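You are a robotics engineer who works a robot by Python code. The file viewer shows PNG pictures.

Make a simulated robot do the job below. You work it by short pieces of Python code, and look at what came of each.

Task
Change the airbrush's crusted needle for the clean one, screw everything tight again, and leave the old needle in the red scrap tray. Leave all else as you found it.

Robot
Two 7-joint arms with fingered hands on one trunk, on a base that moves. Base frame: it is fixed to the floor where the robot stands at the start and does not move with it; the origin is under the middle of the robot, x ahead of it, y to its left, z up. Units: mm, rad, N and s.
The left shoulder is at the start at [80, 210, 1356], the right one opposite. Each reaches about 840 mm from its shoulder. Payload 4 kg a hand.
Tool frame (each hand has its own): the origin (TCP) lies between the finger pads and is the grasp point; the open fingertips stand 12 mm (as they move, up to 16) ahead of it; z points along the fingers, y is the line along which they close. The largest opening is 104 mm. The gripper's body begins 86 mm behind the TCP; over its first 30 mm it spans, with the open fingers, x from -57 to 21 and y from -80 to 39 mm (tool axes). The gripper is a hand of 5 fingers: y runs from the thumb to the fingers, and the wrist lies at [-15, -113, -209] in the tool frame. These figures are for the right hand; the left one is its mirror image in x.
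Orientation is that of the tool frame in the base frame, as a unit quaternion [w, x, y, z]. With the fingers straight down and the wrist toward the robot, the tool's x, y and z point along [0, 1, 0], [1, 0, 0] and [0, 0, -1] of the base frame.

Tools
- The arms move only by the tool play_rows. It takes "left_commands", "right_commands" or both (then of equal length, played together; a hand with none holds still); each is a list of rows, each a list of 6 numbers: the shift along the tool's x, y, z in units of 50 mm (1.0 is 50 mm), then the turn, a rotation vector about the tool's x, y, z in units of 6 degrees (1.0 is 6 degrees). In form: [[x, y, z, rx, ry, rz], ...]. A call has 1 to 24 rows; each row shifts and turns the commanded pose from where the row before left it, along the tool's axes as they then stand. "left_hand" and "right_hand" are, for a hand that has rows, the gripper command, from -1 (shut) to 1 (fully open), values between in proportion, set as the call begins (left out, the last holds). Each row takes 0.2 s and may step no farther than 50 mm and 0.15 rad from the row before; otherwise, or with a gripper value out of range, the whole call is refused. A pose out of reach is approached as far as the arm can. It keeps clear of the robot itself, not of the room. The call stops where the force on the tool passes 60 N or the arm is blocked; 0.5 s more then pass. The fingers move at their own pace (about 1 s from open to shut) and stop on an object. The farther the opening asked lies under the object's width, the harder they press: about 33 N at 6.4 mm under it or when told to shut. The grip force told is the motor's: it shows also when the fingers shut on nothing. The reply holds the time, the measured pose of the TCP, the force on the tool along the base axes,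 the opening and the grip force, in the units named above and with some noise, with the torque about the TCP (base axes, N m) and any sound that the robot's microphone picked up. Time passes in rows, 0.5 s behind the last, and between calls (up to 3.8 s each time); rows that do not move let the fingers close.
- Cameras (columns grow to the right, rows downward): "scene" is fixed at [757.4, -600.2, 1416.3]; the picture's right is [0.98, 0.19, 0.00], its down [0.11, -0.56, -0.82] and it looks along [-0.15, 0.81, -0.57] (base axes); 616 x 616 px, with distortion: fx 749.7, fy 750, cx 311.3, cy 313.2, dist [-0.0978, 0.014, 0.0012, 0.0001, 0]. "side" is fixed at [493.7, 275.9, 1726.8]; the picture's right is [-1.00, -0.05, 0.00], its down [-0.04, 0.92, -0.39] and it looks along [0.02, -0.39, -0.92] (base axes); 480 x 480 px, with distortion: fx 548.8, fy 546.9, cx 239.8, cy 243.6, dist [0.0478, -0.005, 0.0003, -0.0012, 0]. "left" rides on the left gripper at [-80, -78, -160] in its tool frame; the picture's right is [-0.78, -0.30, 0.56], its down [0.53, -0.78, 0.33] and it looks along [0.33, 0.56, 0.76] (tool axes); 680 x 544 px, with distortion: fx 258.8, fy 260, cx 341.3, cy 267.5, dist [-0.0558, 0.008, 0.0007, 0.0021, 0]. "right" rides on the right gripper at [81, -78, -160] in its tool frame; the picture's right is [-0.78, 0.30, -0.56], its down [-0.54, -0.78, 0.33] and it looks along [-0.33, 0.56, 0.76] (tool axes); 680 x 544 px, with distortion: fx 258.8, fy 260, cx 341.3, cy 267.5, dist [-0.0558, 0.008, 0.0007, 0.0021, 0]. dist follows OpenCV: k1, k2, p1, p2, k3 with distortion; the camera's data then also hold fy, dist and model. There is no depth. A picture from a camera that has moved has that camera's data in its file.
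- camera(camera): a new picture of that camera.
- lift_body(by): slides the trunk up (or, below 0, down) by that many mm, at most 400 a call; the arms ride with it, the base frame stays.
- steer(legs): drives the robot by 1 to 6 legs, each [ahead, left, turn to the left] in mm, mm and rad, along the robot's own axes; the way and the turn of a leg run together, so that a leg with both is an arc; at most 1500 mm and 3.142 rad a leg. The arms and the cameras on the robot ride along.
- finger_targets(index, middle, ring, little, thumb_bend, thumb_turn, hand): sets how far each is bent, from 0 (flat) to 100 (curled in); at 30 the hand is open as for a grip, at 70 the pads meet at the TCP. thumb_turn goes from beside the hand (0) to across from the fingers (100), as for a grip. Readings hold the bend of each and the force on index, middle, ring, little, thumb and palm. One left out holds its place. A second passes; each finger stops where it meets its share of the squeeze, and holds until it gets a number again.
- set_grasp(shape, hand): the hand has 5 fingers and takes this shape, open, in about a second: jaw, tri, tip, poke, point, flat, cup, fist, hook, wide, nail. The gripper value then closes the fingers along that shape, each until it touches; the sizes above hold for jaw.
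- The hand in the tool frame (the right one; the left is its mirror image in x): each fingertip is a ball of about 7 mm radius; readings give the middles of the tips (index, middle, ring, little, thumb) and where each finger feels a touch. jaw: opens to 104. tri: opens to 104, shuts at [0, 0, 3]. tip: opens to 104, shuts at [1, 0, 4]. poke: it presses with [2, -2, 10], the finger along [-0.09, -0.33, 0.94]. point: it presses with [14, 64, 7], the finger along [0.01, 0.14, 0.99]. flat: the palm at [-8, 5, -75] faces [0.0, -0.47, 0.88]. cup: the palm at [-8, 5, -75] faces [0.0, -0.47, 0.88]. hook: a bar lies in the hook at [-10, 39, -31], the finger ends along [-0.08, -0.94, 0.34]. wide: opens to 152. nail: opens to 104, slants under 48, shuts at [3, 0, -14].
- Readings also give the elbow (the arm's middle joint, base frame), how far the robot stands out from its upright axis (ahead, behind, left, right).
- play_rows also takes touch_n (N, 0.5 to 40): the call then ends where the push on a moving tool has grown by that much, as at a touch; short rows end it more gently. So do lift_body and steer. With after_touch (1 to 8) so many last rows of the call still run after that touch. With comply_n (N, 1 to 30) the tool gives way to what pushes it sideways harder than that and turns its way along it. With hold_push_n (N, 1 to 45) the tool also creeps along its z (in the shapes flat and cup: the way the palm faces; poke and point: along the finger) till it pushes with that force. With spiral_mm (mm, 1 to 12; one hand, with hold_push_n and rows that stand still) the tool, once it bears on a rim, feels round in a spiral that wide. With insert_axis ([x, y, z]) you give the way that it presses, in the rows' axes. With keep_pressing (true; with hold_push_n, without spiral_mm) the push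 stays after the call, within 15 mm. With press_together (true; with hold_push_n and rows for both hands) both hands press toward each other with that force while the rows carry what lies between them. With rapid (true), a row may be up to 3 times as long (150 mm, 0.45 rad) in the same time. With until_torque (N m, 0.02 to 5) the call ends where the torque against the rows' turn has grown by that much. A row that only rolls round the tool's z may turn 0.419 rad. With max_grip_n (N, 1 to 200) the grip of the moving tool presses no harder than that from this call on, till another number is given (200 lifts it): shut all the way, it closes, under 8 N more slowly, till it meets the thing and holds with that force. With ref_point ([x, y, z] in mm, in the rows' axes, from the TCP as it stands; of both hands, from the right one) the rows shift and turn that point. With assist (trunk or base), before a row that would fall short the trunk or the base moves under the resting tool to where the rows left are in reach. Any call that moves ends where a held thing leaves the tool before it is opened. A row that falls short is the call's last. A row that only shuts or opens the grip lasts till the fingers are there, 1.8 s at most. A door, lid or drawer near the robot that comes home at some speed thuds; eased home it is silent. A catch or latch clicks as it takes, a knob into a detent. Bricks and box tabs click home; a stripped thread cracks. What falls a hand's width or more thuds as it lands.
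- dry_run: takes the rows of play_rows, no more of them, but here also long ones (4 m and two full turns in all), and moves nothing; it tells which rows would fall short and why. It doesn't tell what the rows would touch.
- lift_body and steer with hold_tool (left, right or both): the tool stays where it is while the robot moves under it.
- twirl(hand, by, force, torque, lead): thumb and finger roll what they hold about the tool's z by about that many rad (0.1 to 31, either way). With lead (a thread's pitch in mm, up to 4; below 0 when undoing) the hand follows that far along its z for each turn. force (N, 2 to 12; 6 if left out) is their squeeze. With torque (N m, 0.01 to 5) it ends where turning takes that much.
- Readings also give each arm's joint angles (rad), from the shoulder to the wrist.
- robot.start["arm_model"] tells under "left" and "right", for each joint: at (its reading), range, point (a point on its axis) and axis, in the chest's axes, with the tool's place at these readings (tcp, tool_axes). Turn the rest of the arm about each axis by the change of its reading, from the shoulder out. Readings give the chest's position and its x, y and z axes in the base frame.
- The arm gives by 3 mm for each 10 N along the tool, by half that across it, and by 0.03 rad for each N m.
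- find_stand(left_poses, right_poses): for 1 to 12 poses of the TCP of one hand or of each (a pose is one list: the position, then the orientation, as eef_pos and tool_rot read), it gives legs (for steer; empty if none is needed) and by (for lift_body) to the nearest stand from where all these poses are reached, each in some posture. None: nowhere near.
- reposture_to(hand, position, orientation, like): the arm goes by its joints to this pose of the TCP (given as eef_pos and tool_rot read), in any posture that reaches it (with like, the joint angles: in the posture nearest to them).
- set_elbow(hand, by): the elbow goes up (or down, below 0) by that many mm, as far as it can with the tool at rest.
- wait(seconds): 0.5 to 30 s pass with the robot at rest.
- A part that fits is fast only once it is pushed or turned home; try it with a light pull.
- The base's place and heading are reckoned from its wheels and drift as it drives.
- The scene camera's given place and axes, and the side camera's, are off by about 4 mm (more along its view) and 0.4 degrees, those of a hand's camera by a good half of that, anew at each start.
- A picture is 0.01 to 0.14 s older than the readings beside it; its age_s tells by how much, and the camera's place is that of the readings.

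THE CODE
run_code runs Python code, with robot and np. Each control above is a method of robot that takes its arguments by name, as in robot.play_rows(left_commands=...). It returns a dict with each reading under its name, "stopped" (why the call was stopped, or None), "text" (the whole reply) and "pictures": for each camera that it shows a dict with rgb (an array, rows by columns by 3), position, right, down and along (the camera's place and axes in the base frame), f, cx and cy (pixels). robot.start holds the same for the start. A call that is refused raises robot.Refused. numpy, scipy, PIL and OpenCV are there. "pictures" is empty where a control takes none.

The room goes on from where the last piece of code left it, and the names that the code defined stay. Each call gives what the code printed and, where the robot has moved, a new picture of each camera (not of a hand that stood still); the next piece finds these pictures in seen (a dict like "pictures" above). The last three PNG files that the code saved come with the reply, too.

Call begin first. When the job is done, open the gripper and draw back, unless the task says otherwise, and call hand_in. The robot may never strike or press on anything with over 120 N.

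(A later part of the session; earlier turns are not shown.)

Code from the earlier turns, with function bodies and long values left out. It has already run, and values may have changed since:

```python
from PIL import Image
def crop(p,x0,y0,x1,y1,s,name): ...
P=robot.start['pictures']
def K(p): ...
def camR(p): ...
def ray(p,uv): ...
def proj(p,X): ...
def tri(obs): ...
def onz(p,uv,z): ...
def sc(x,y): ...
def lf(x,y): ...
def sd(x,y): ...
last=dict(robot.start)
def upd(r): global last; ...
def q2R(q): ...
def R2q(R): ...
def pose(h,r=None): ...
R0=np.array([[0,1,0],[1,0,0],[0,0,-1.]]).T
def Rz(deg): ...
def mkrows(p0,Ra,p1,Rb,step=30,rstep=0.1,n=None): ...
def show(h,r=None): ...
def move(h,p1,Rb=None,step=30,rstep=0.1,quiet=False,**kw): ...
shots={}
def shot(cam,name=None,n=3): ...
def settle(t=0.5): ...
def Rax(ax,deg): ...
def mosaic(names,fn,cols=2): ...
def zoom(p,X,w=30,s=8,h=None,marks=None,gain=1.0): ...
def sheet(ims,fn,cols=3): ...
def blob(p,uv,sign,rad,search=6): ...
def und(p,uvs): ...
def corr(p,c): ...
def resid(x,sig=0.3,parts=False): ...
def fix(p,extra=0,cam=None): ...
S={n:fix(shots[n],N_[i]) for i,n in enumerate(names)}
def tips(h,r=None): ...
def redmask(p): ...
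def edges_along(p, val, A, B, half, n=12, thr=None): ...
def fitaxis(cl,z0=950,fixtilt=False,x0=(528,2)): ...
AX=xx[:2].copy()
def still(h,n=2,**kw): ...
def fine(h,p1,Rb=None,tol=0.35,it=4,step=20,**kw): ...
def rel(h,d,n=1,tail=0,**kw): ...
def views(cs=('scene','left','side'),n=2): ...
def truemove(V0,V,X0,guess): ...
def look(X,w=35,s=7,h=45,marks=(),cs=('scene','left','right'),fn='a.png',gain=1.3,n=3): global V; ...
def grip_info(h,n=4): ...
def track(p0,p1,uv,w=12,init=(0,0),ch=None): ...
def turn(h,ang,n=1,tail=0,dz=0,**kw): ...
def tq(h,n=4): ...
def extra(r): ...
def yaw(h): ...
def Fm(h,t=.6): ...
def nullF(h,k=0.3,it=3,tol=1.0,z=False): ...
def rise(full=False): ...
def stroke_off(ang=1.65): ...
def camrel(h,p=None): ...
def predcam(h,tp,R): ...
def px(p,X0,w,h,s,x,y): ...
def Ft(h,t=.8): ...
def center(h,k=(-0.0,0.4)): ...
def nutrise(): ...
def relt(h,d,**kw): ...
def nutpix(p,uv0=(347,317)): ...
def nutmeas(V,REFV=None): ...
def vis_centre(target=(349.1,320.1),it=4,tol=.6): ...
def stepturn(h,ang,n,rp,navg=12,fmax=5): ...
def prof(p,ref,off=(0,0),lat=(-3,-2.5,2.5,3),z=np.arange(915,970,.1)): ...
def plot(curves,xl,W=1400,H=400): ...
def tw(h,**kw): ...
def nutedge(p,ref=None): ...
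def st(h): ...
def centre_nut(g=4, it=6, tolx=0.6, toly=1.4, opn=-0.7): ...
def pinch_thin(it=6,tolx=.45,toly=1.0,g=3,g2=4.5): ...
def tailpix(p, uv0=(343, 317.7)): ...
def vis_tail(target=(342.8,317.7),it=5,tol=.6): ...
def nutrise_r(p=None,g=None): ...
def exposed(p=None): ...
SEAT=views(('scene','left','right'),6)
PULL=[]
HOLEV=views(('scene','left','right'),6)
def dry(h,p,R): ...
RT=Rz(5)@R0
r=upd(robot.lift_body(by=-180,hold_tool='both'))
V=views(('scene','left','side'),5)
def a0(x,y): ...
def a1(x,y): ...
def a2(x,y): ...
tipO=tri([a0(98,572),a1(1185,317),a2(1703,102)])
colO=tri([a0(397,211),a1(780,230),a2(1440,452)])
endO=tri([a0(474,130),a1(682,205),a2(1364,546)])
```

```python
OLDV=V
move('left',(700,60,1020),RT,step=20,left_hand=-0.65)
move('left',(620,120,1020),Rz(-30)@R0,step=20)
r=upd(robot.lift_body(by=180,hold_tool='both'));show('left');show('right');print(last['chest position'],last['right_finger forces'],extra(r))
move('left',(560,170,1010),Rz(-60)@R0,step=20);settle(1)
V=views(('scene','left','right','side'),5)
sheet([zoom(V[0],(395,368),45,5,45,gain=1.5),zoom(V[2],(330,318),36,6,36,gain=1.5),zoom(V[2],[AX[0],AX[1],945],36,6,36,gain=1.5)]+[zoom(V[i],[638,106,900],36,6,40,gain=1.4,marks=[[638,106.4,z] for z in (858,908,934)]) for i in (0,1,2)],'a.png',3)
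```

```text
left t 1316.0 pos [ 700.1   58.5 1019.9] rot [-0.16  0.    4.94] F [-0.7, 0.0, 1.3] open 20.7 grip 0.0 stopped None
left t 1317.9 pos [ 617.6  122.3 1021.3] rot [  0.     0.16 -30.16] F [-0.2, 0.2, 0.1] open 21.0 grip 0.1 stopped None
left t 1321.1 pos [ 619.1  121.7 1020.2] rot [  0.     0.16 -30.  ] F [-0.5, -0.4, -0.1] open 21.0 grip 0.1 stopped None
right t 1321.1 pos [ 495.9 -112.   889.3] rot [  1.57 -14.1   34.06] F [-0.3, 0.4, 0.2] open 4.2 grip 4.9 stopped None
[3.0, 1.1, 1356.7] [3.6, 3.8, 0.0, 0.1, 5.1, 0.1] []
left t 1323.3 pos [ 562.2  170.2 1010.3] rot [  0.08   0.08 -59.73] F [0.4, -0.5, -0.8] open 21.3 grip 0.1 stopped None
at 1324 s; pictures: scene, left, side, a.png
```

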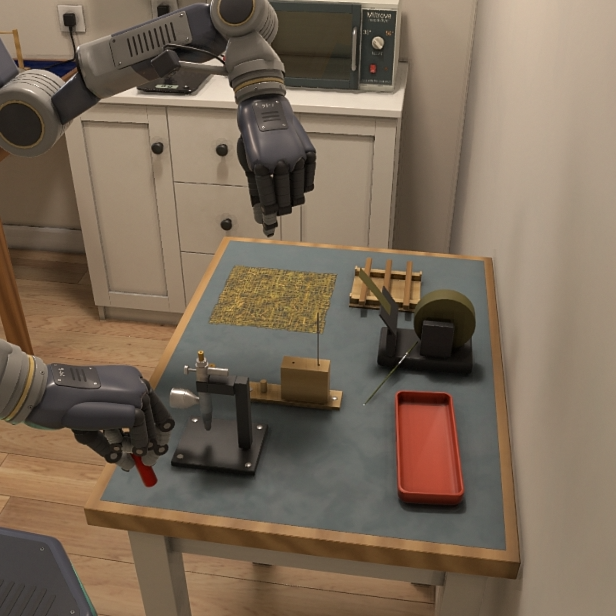

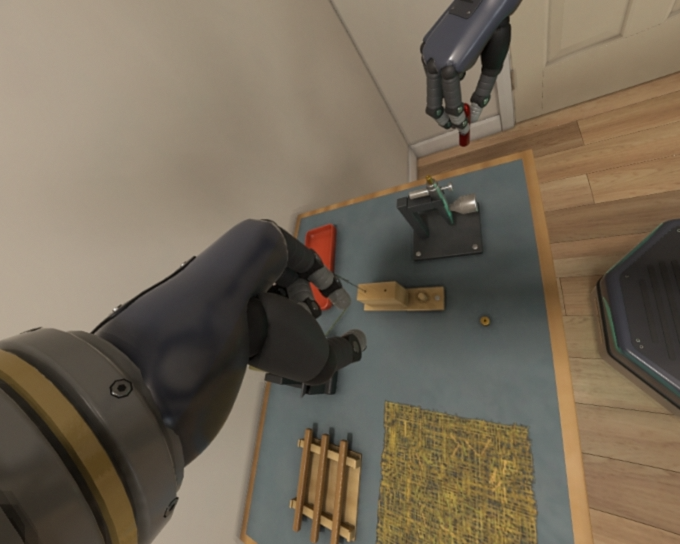

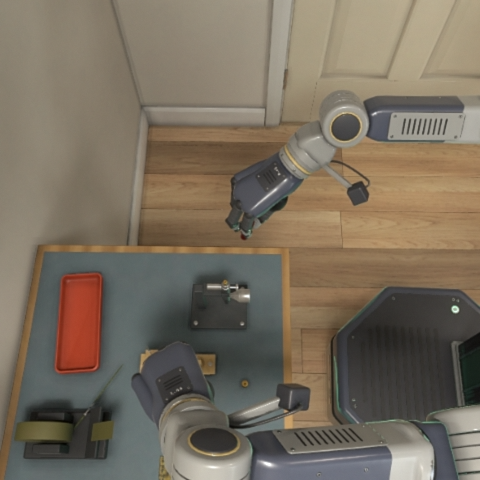

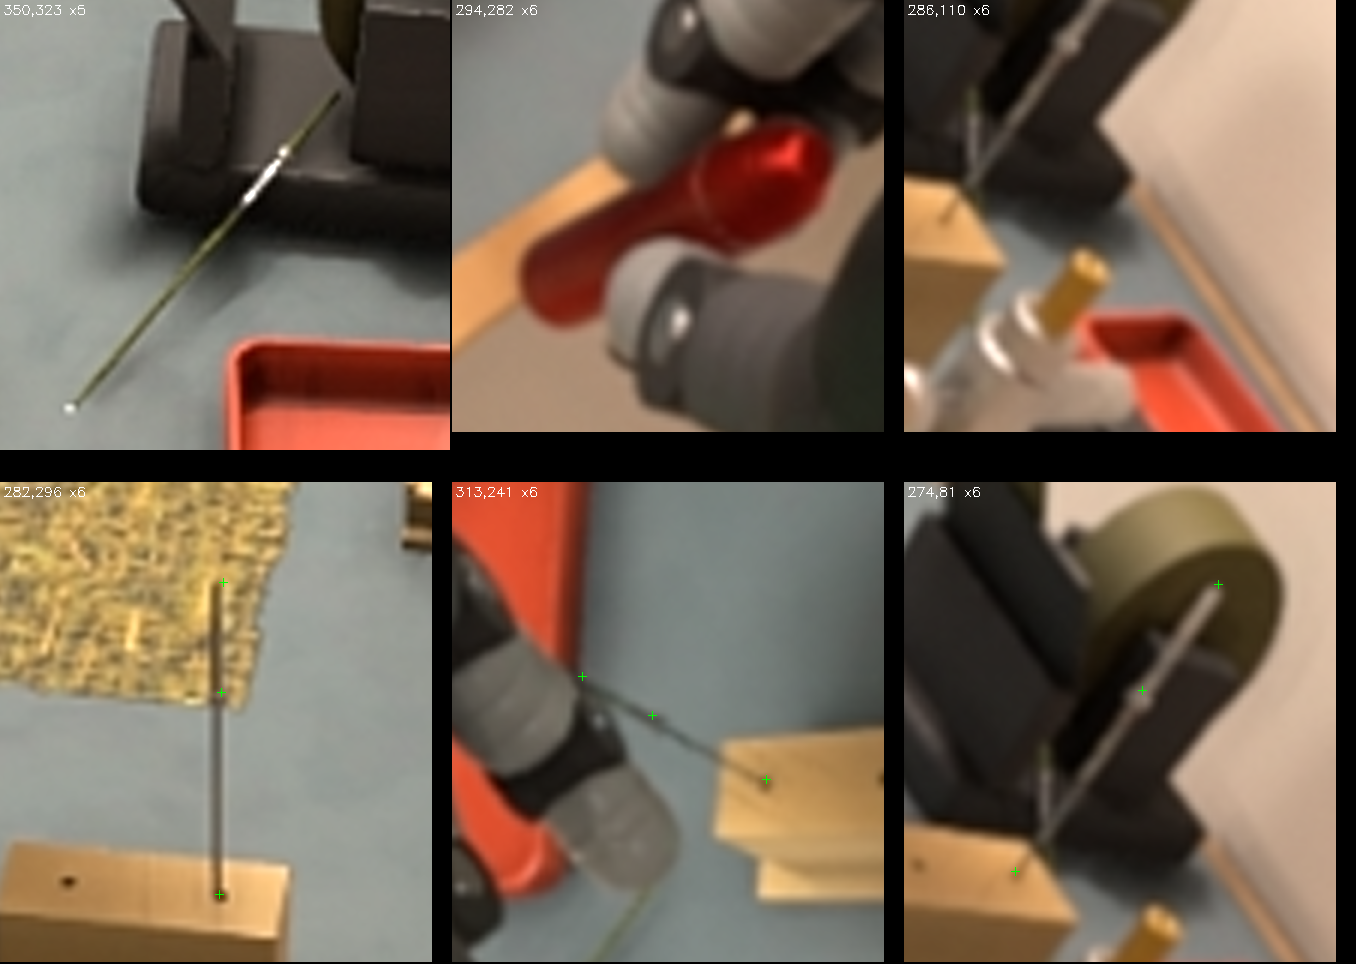

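```python
still('left',6,left_hand=-0.8,max_grip_n=3);print(last['left_bend'],last['left_fingertips'])
for m in (75,66):
    r=upd(robot.finger_targets(hand='left',middle=m));print(r['left_shape'],r['left_bend'],r['left_fingertips'],r['left_finger forces'],extra(r))
V=look(pose('left')[0],w=40,s=6,h=45,fn='a.png',marks=tips('left')[[0,1,4]])
```

```text
[65.0, 93.0, 95.0, 96.0, 66.0, 100.0] [[-1.3, 12.2, 3.6], [8.9, -3.2, -46.9], [24.8, -7.2, -56.3], [35.6, -7.9, -62.0], [-0.4, -13.1, 3.0]]
fingers [65.0, 91.0, 95.0, 96.0, 66.0, 100.0] [[-1.3, 12.2, 3.6], [8.5, -4.4, -42.5], [24.8, -7.2, -56.3], [35.6, -7.9, -62.0], [-0.4, -13.1, 3.0]] [0.0, 0.1, 0.0, 0.1, 0.0, 0.0] []
fingers [65.0, 88.0, 95.0, 96.0, 66.0, 100.0] [[-1.3, 12.2, 3.6], [9.2, -2.7, -39.3], [24.8, -7.2, -56.3], [35.6, -7.9, -62.0], [-0.4, -13.1, 3.0]] [0.0, 0.0, 0.0, 0.0, 0.0, 0.0] []
at 1329 s; pictures: scene, left, side, a.png
```

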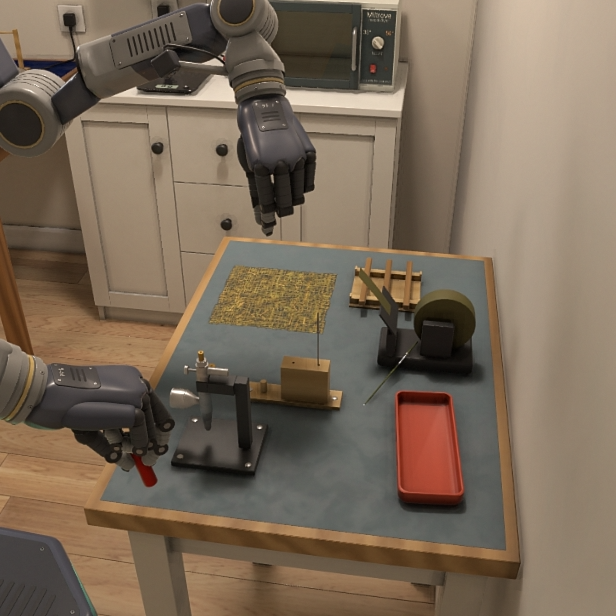

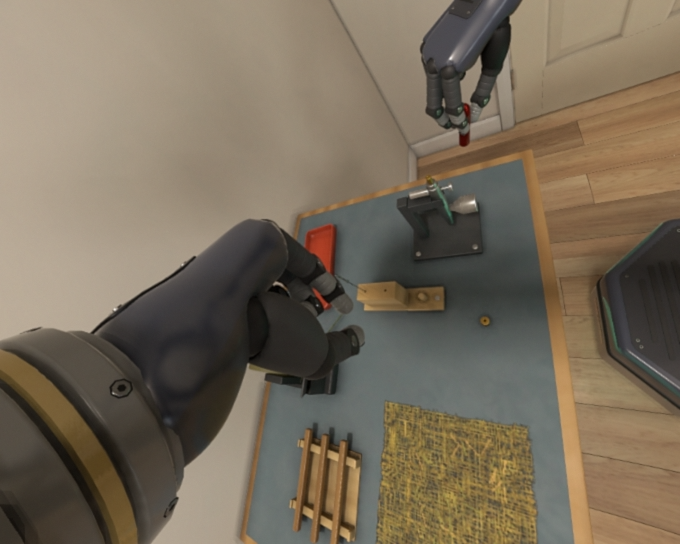

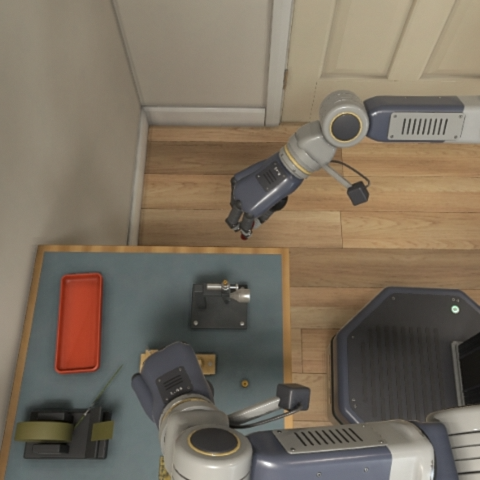

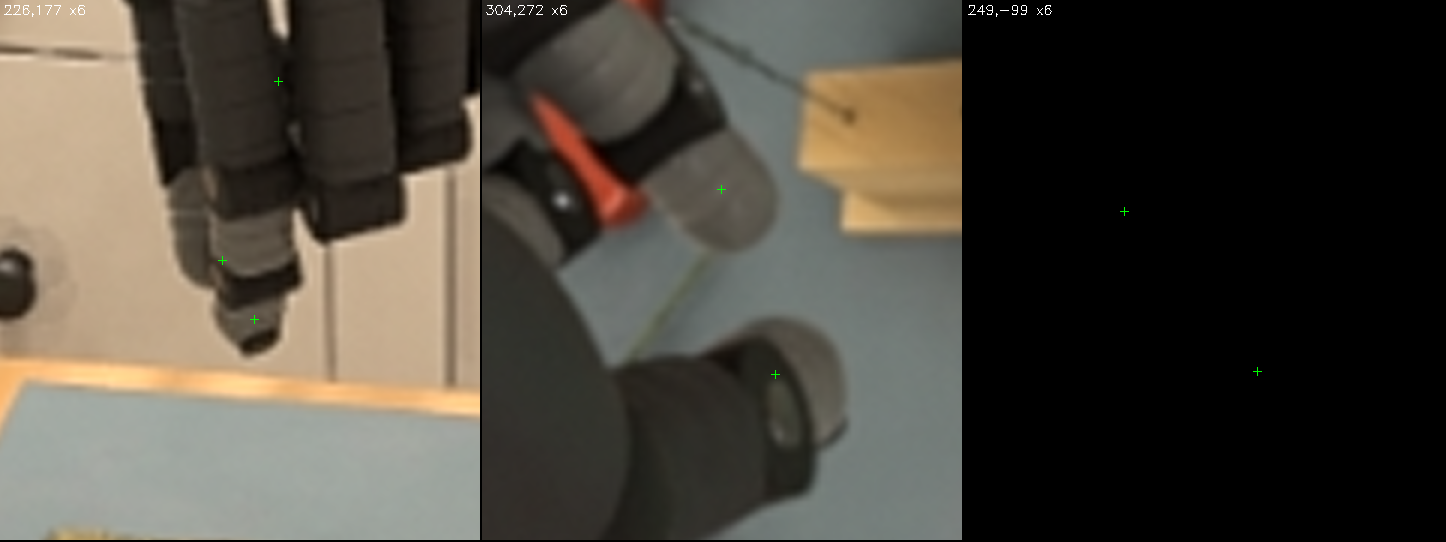

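```python
import inspect
print(pose('left'),pose('right'))
print(last['text'])
```

```text
(array([ 562.3,  170.2, 1010.4]), array([[ 0.864,  0.504, -0.001],
       [ 0.504, -0.864,  0.002],
       [ 0.001, -0.002, -1.   ]])) (array([ 497.3, -111. ,  891.6]), array([[-0.558,  0.8  ,  0.222],
       [ 0.829,  0.551,  0.096],
       [-0.045,  0.237, -0.97 ]]))
time: 1328.9
left_eef_pos: [562.3, 170.2, 1010.4]
left_tool_rot: [-0.001, 0.965, 0.261, 0.0]
left_contact_force: [0.8, 0.1, 0.6]
left_mean force: [-0.07, 0.08, 0.29]
left_torque: [-0.04, 0.0, -0.01]
left_opening: 10.2
left_grasp_force: 0.0
left_shape: fingers
left_bend: [65.0, 88.0, 95.0, 96.0, 66.0, 100.0]
left_finger forces: [0.0, 0.0, 0.0, 0.0, 0.0, 0.0]
left_fingertips: [[-1.3, 12.2, 3.6], [9.2, -2.7, -39.3], [24.8, -7.2, -56.3], [35.6, -7.9, -62.0], [-0.4, -13.1, 3.0]]
left_joint angles: [0.155, 0.639, -0.009, 1.269, 0.597, -1.621, -1.07]
left_elbow: [238.4, 233.2, 1105.0]
right_eef_pos: [497.3, -111.0, 891.6]
right_tool_rot: [0.076, 0.464, 0.877, 0.095]
right_contact_force: [0.0, -0.1, -0.3]
right_mean force: [-0.21, 0.02, 0.09]
right_torque: [0.01, -0.02, 0.01]
right_opening: 4.2
right_grasp_force: 4.8
right_shape: tri
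right_bend: [69.0, 69.0, 100.0, 100.0, 67.0, 100.0]
right_finger forces: [3.7, 3.8, 0.1, 0.0, 5.0, 0.0]
right_fingertips: [[9.2, 6.8, 4.2], [-8.5, 8.3, 3.7], [-26.6, -5.1, -64.2], [-37.0, -5.2, -67.9], [0.3, -12.1, 3.4]]
right_touch: [[6.0, 4.2, 4.0], [-5.8, 5.3, 3.9], -, -, [-0.2, -5.3, 3.9]]
right_joint angles: [0.169, 0.017, -0.183, 1.531, 0.579, -0.826, -0.836]
right_elbow: [64.6, -212.4, 1057.5]
trunk travel left (down, up): [-731.0, 109.0]
robot x, y, heading: [0.2, -0.9, 0.002]
stands out: [627.0, 270.0, 327.0, 284.0]
chest position: [3.0, 1.3, 1356.6]
chest axes: [[1.0, 0.0, -0.0024], [0.0, 1.0, -0.0002], [0.0024, 0.0002, 1.0]]
at 1329 s; pictures: none, as the robot has not moved
```

```python
V=views(('scene','side','left','right'),2)
Image.fromarray(V[0]['rgb']).save('s.png')
sheet([V[2]['rgb'],V[3]['rgb']],'h.png',2)
Image.fromarray(V[1]['rgb']).resize((960,960),Image.BICUBIC).save('d.png')
```

```text
at 1329 s; pictures: s.png, h.png, d.png
```

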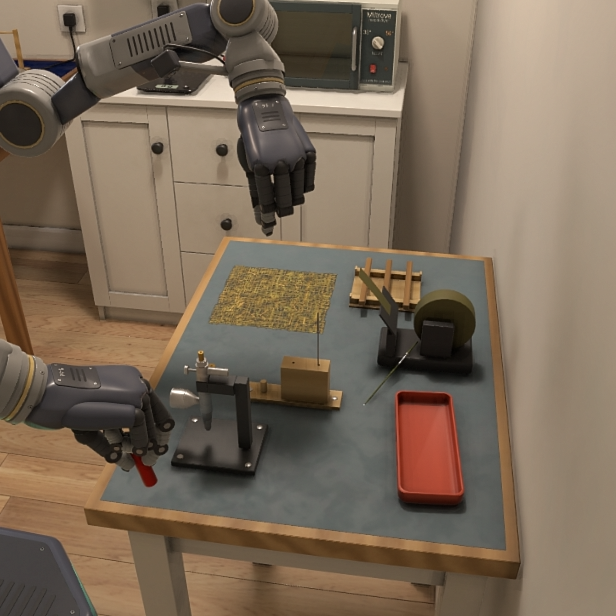

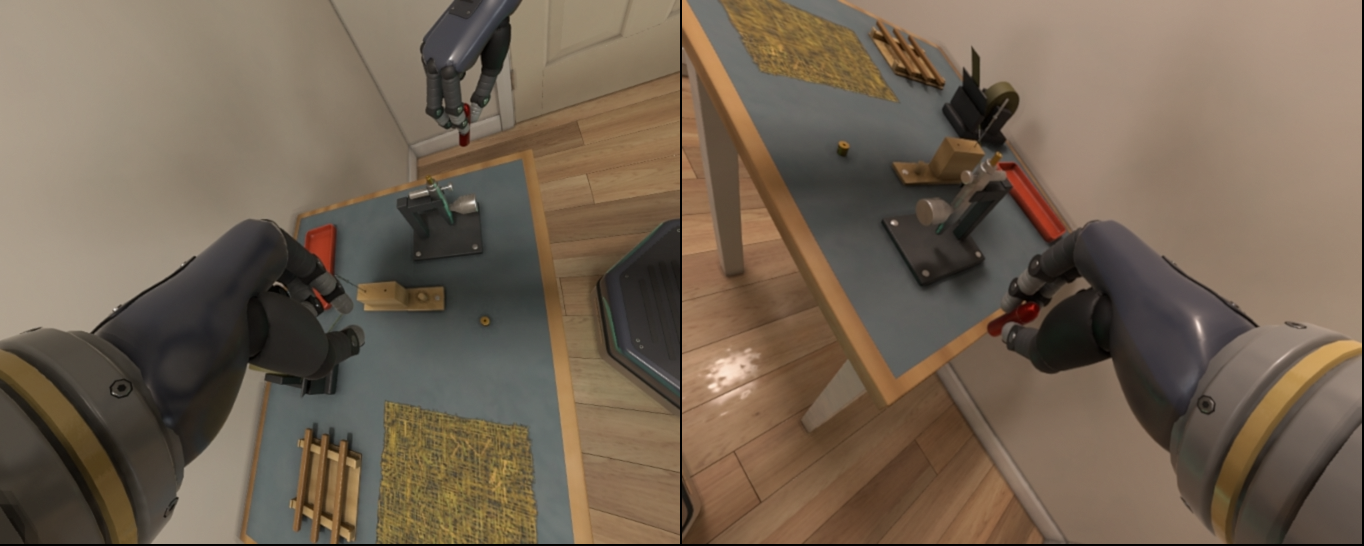

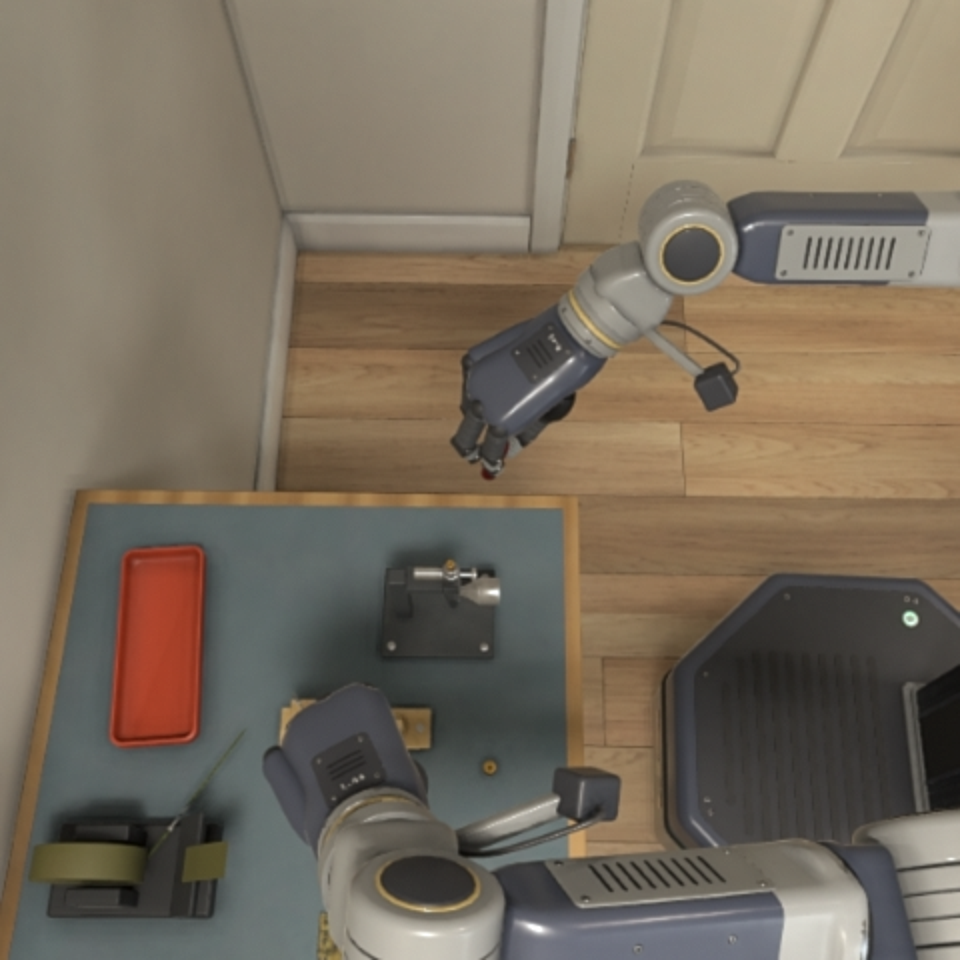

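```python
still('left',2,max_grip_n=200)
r=upd(robot.set_grasp(shape='nail',hand='left'))
ims=[]
for g in (-0.6,-0.85,-1):
    r=still('left',8,left_hand=g,max_grip_n=200 if g==-0.6 else 4)
    print(g,r['left_opening'],r['left_fingertips'],r['left_bend'],r['left_finger forces'],r.get('left_touch'))
    V=views(('scene','left','right'),2)
    T=tips('left');c=(T[0]+T[4])/2
    ims+=[zoom(v,c,32,6,28,marks=[T[0],T[4]],gain=1.5) for v in V]
sheet(ims,'a.png',3)
```

```text
-0.6 21.9 [[-2.7, 17.4, -14.2], [9.5, -3.4, -47.0], [25.0, -7.1, -55.4], [36.8, -8.3, -62.2], [-3.4, -18.2, -15.1]] [72.0, 93.0, 95.0, 96.0, 50.0, 100.0] [0.0, 0.0, 0.1, 0.0, 0.0, 0.0] None
-0.85 8.2 [[-3.7, 10.8, -13.1], [9.5, -3.4, -47.0], [25.0, -7.1, -55.4], [35.7, -7.8, -61.4], [-3.2, -12.8, -14.6]] [74.0, 93.0, 95.0, 96.0, 50.0, 100.0] [0.0, 0.0, 0.0, 0.0, 0.0, 0.1] None
-1 0.0 [[-4.0, 3.9, -13.0], [9.3, -2.6, -55.5], [24.6, -6.4, -61.9], [36.1, -6.0, -68.0], [-3.1, -6.9, -15.2]] [76.0, 98.0, 100.0, 100.0, 51.0, 100.0] [0.0, 0.1, 0.0, 0.0, 0.1, 0.0] None
at 1338 s; pictures: scene, left, side, a.png
```

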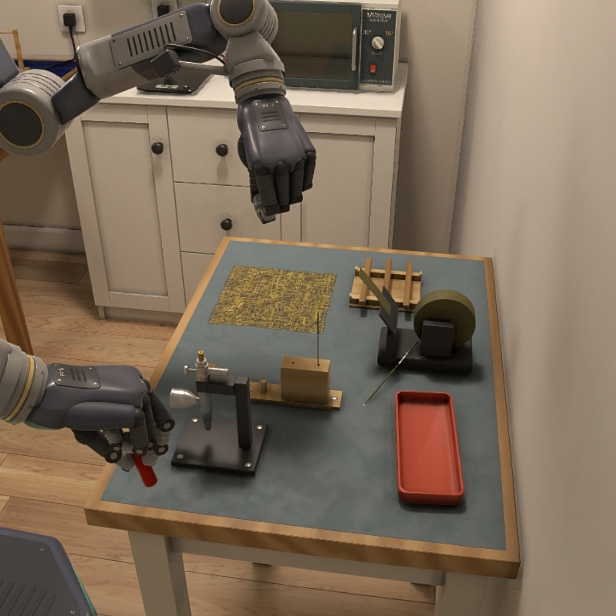

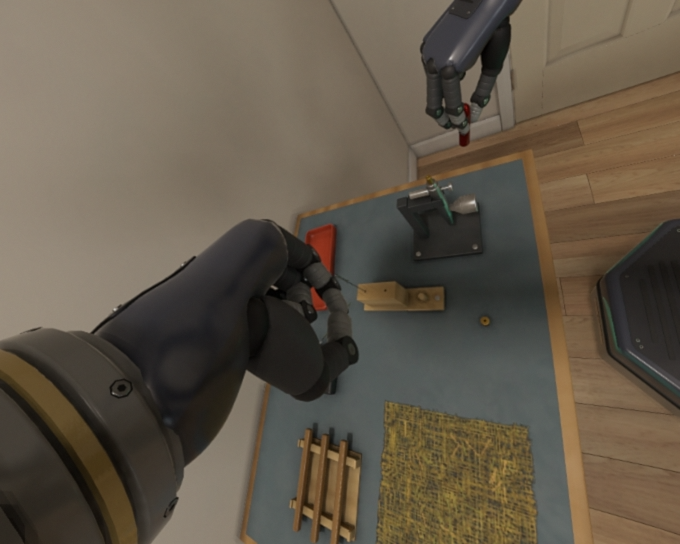

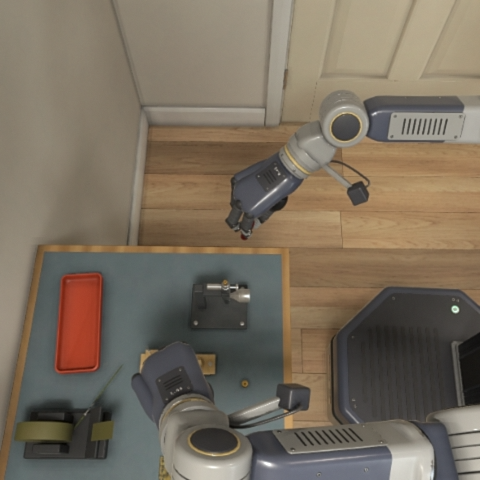

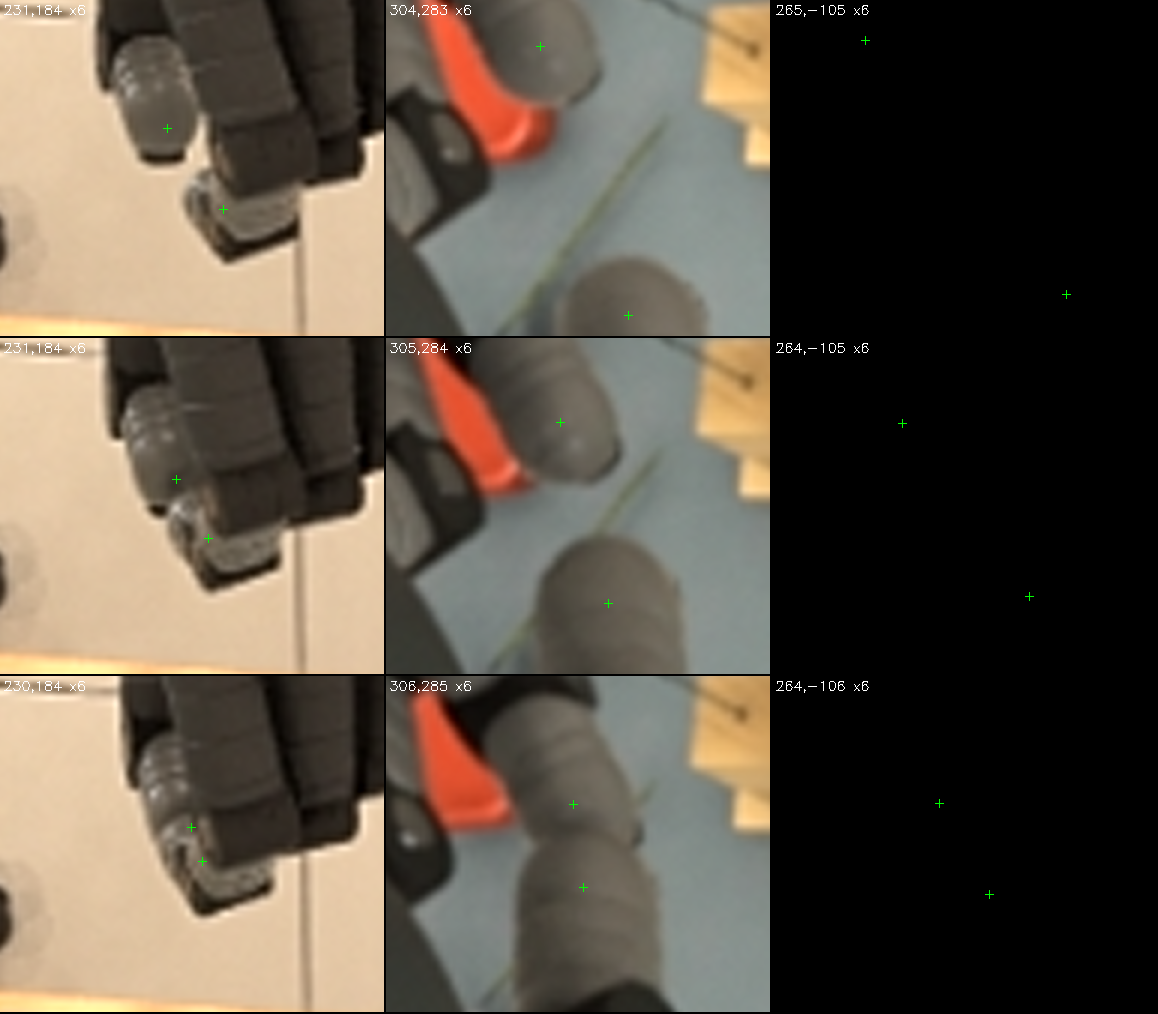

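```python
still('left',5,left_hand=-0.5,max_grip_n=200)
r=upd(robot.set_grasp(shape='tip',hand='left'))
r=still('left',8,left_hand=-0.8,max_grip_n=200)
print(r['left_opening'],r['left_fingertips'],r['left_bend'])
ims=[]
for m in (80,74,71,68):
    r=upd(robot.finger_targets(middle=m,hand='left'));r=settle(1)
    print(m,r['left_opening'],r['left_fingertips'],r['left_bend'],r['left_finger forces'],r.get('left_touch'))
    V=views(('scene','left'),2)
    T=tips('left');c=(T[0]+T[4])/2
    ims+=[zoom(v,c,28,5,28,marks=[T[0],T[1],T[4]],gain=1.5) for v in V]
sheet(ims,'a.png',4)
```

```text
8.6 [[-1.7, 10.7, 4.2], [9.6, -4.6, -46.8], [24.8, -6.7, -55.6], [36.8, -7.7, -62.1], [0.3, -12.7, 2.5]] [66.0, 93.0, 95.0, 96.0, 67.0, 100.0]
80 10.5 [[-1.3, 12.3, 4.0], [9.6, -9.5, -16.9], [24.8, -6.7, -55.6], [36.8, -7.7, -62.1], [-0.9, -14.9, 2.8]] [65.0, 80.0, 95.0, 96.0, 67.0, 100.0] [0.0, 0.0, 0.0, 0.0, 0.0, 0.0] None
74 10.3 [[-1.3, 12.3, 4.0], [9.6, -1.1, -3.1], [24.8, -6.7, -55.6], [36.8, -7.7, -62.1], [0.2, -13.0, 2.8]] [65.0, 74.0, 95.0, 96.0, 66.0, 100.0] [0.0, 0.0, 0.0, 0.0, 0.0, 0.1] None
71 10.7 [[-1.3, 12.3, 4.0], [11.1, 4.0, 2.6], [24.8, -6.7, -55.6], [36.8, -7.7, -62.1], [0.6, -14.7, 2.7]] [65.0, 71.0, 95.0, 96.0, 66.0, 100.0] [0.0, 0.0, 0.1, 0.1, 0.0, 0.1] None
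68 10.7 [[-1.3, 12.3, 4.0], [11.6, 10.3, 3.8], [24.8, -6.7, -55.6], [36.8, -7.7, -62.1], [0.6, -14.7, 2.7]] [65.0, 68.0, 95.0, 96.0, 66.0, 100.0] [0.0, 0.0, 0.1, 0.0, 0.1, 0.0] None
at 1353 s; pictures: scene, left, side, a.png
```

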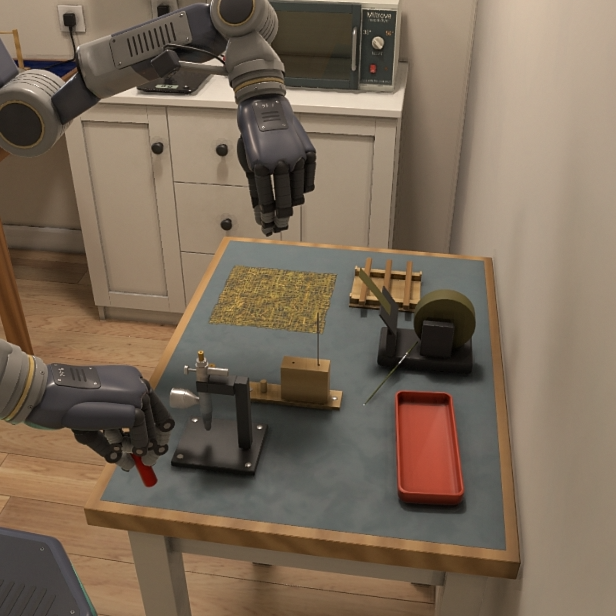

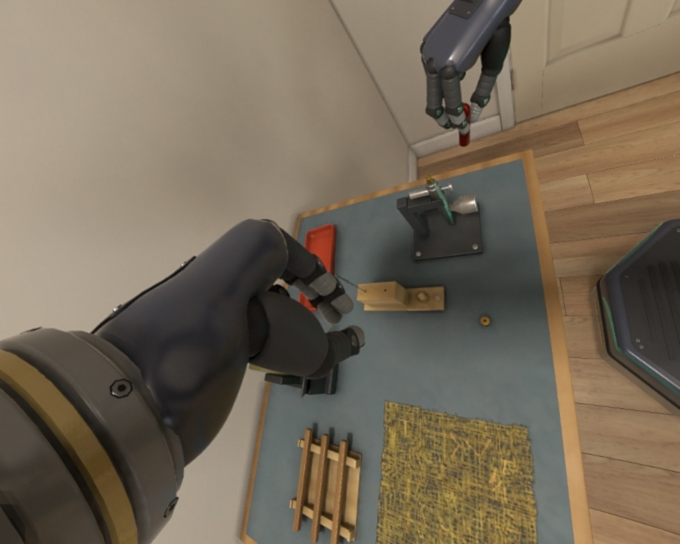

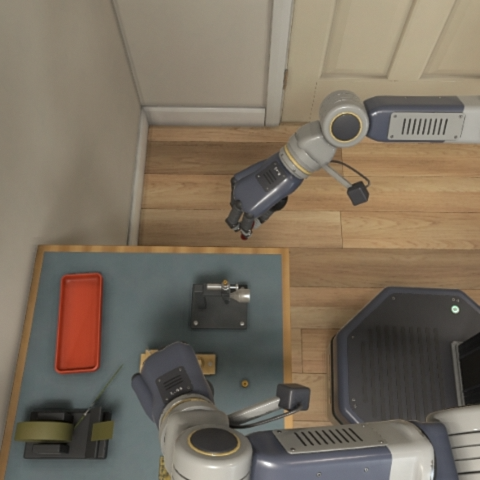

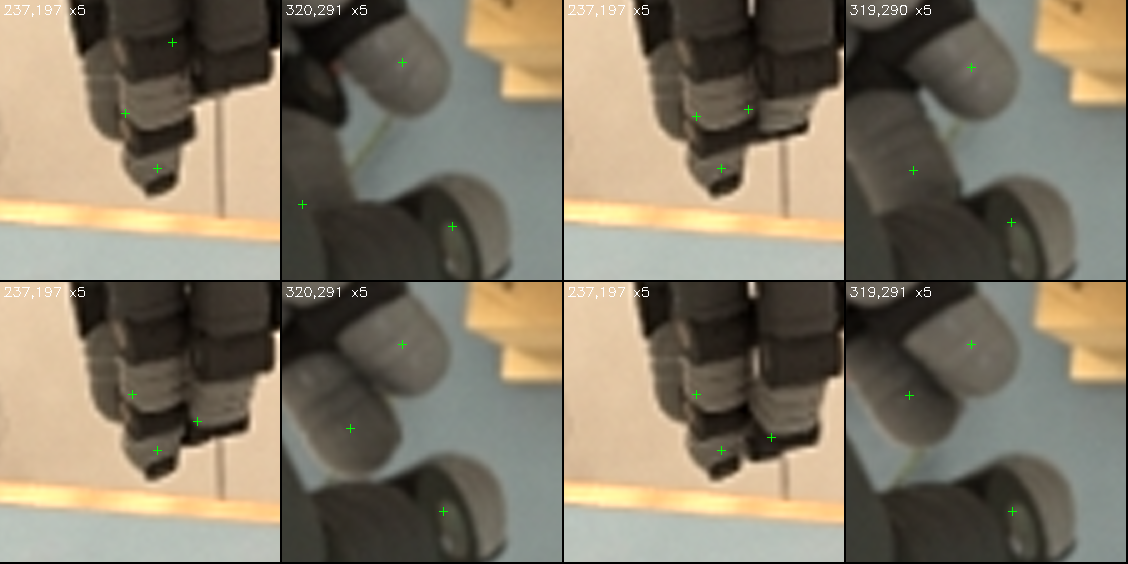

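```python
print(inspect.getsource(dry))
print([(j['at'],j['range']) for j in robot.start['arm_model']['left']['joints']] if 'joints' in robot.start['arm_model']['left'] else robot.start['arm_model']['left'].keys())
def drypath(h,pts,Rs):
    p0,Ra=pose(h);rows=[]
    for p1,Rb in zip(pts,Rs):
        rows+=mkrows(p0,Ra,np.array(p1,float),Rb,n=3);p0,Ra=np.array(p1,float),Rb
    r=robot.dry_run(**{h+'_commands':rows});print(r['text'][:600])
for y in (-60,-45,-30):
    R_=Rz(y)@R0
    drypath('left',[(637,106,960),(637,106,927),(637,106,1075),(529,2,1075),(529,2,958)],[R_]*5)
print(type(HOLEV),[v['cam'] for v in HOLEV],[v['cam'] for v in SEAT],[type(v) for v in PULL][:3],len(PULL))
for v in SEAT+HOLEV: print(v['cam'],v['poseL'][0],v['poseR'][0],v['read'].get('left_touch'),v['read']['left_fingertips'][0],v['read']['left_fingertips'][4])
sheet([zoom(v,[AX[0],AX[1],940],22,8,26,gain=1.3) for v in SEAT]+[zoom(v,[AX[0],AX[1],940],22,8,26,gain=1.3) for v in HOLEV],'a.png',len(SEAT))
```

```text
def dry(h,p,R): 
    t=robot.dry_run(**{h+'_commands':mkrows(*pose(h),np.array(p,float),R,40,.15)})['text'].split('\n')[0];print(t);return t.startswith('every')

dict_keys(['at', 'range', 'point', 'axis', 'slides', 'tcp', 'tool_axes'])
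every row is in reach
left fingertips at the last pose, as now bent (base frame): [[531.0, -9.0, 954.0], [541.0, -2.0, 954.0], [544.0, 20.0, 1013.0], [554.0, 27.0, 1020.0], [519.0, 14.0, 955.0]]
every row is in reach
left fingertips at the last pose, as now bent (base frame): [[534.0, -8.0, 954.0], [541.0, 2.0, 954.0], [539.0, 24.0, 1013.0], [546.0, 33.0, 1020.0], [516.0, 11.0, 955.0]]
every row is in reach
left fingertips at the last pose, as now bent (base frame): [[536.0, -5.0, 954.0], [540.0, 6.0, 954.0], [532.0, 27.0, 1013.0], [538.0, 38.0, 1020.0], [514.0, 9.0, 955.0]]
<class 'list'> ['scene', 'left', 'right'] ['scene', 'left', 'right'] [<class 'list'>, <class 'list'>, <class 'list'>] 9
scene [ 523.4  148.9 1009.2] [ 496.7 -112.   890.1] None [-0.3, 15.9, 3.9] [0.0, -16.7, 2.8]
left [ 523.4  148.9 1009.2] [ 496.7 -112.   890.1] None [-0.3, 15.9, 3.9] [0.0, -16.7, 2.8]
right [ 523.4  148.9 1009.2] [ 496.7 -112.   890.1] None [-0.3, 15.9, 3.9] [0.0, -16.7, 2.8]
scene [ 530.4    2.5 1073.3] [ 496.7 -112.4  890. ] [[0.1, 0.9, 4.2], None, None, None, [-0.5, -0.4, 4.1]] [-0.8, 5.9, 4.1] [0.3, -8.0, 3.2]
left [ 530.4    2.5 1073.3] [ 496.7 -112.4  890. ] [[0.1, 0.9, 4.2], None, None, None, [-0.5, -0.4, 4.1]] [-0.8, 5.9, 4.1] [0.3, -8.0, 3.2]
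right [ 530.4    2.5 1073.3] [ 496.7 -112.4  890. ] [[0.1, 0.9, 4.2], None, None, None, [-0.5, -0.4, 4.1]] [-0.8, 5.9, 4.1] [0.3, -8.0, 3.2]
at 1353 s; pictures: scene, side, a.png
```

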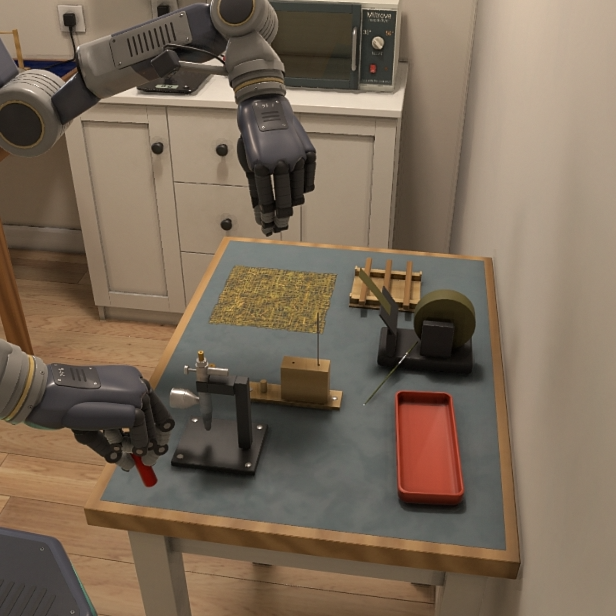

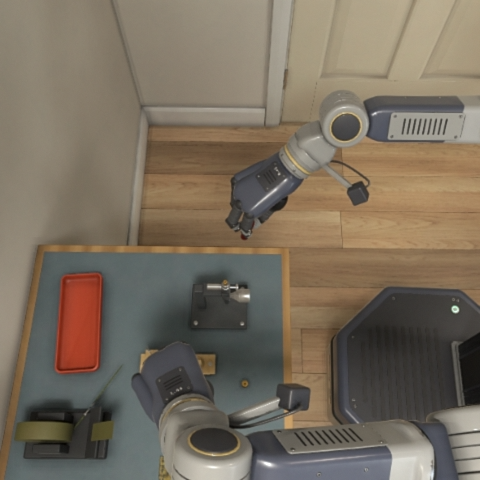

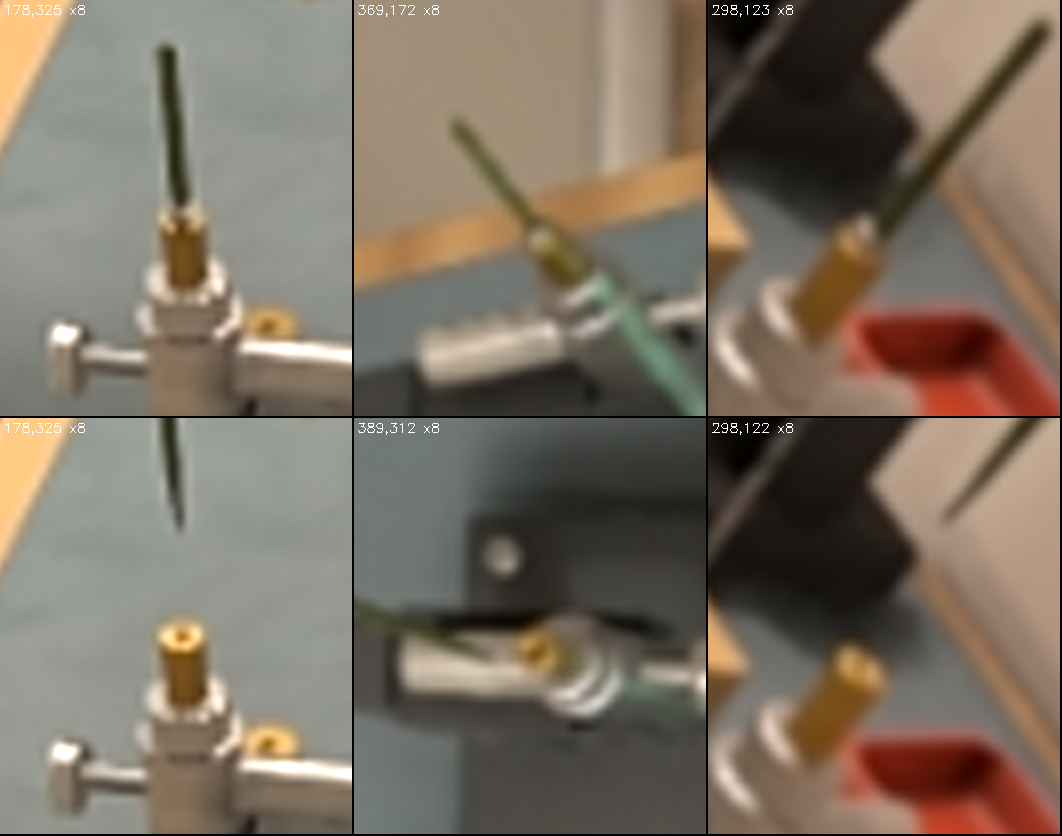

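```python
r=upd(robot.finger_targets(index=62,middle=64,thumb_bend=62,hand='left'))
RN=Rz(-60)@R0
NT=np.array([636.7,106.2,933.])
move('left',[620,120,975],RN,step=25)
move('left',NT+[0,0,18]-RN@[3.5,0,0]+[.8,1,0],RN,step=12);settle(.5)
print(last['left_fingertips'],last['left_bend'])
V=look(NT,26,7,30,marks=[NT,pose('left')[0]+RN@[3.5,0,18]])
```

```text
left t 1354.8 pos [620.  121.1 975.7] rot [  0.17   0.   -60.2 ] F [0.0, -0.6, -0.8] open 21.7 grip 0.0 stopped None
left t 1355.8 pos [632.7 103.2 950.8] rot [ -0.25  -0.08 -59.73] F [0.4, 0.1, 0.1] open 21.7 grip 0.0 stopped None
[[-5.4, 18.1, 3.7], [11.1, 14.1, 4.2], [24.8, -6.7, -55.6], [36.8, -7.7, -62.1], [1.1, -17.7, 2.9]] [61.0, 64.0, 95.0, 96.0, 63.0, 100.0]
at 1356 s; pictures: scene, left, side, a.png
```

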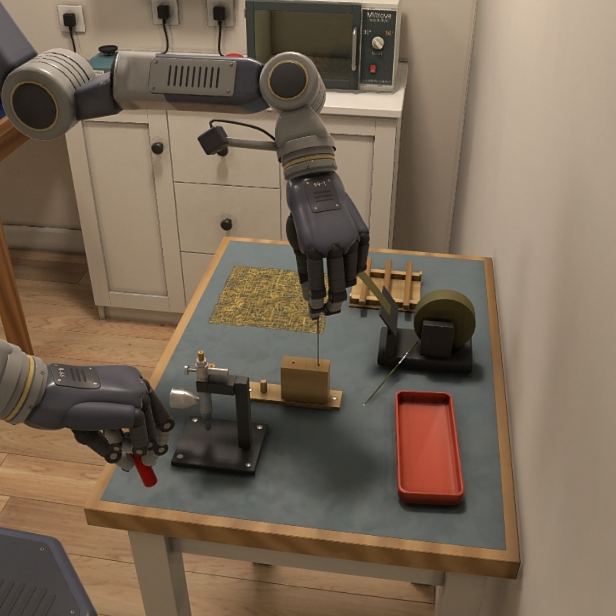

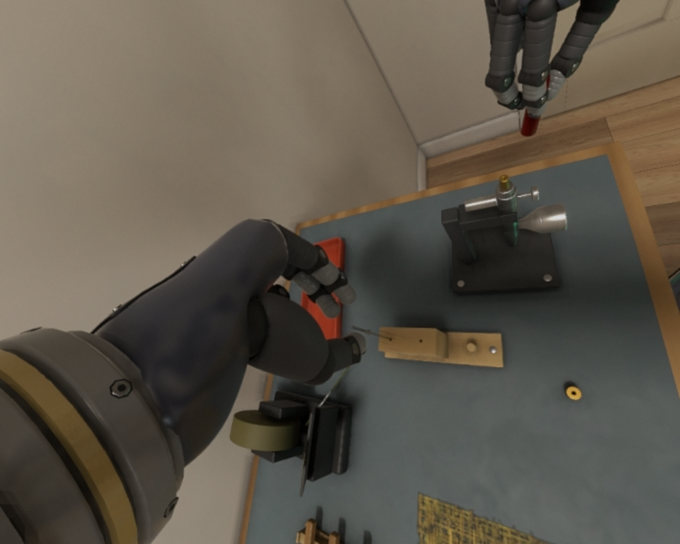

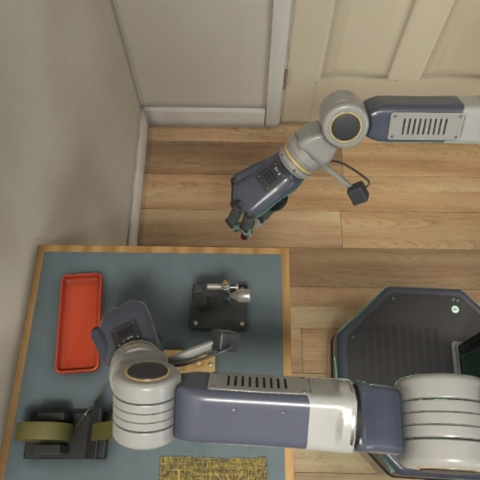

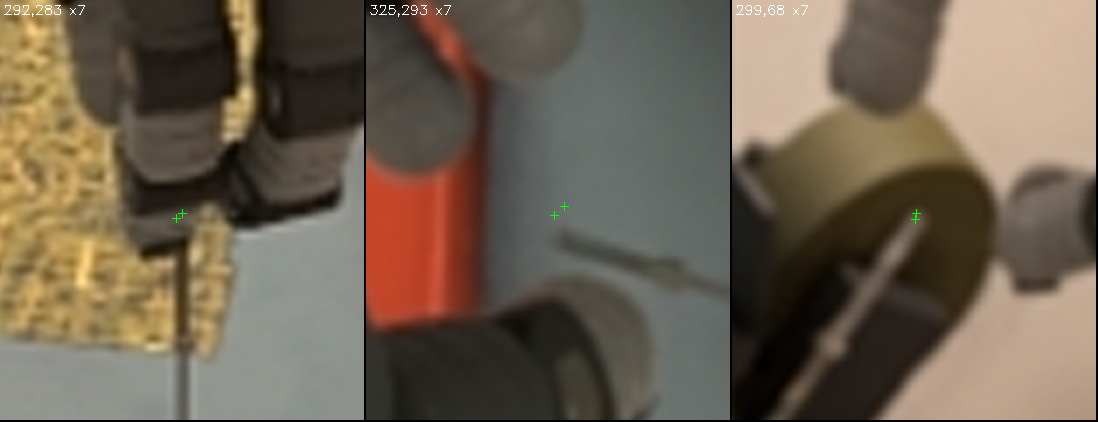

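```python
A0=V
rel('left',[0,0,14],2,1)
still('left',5,left_hand=-0.7,max_grip_n=200)
r=upd(robot.set_grasp(shape='tip',hand='left')) if last['left_shape']!='tip' else last
print(last['left_shape'],last['left_opening'])
```

```text
tip 13.7
at 1358 s; pictures: scene, left, side
```

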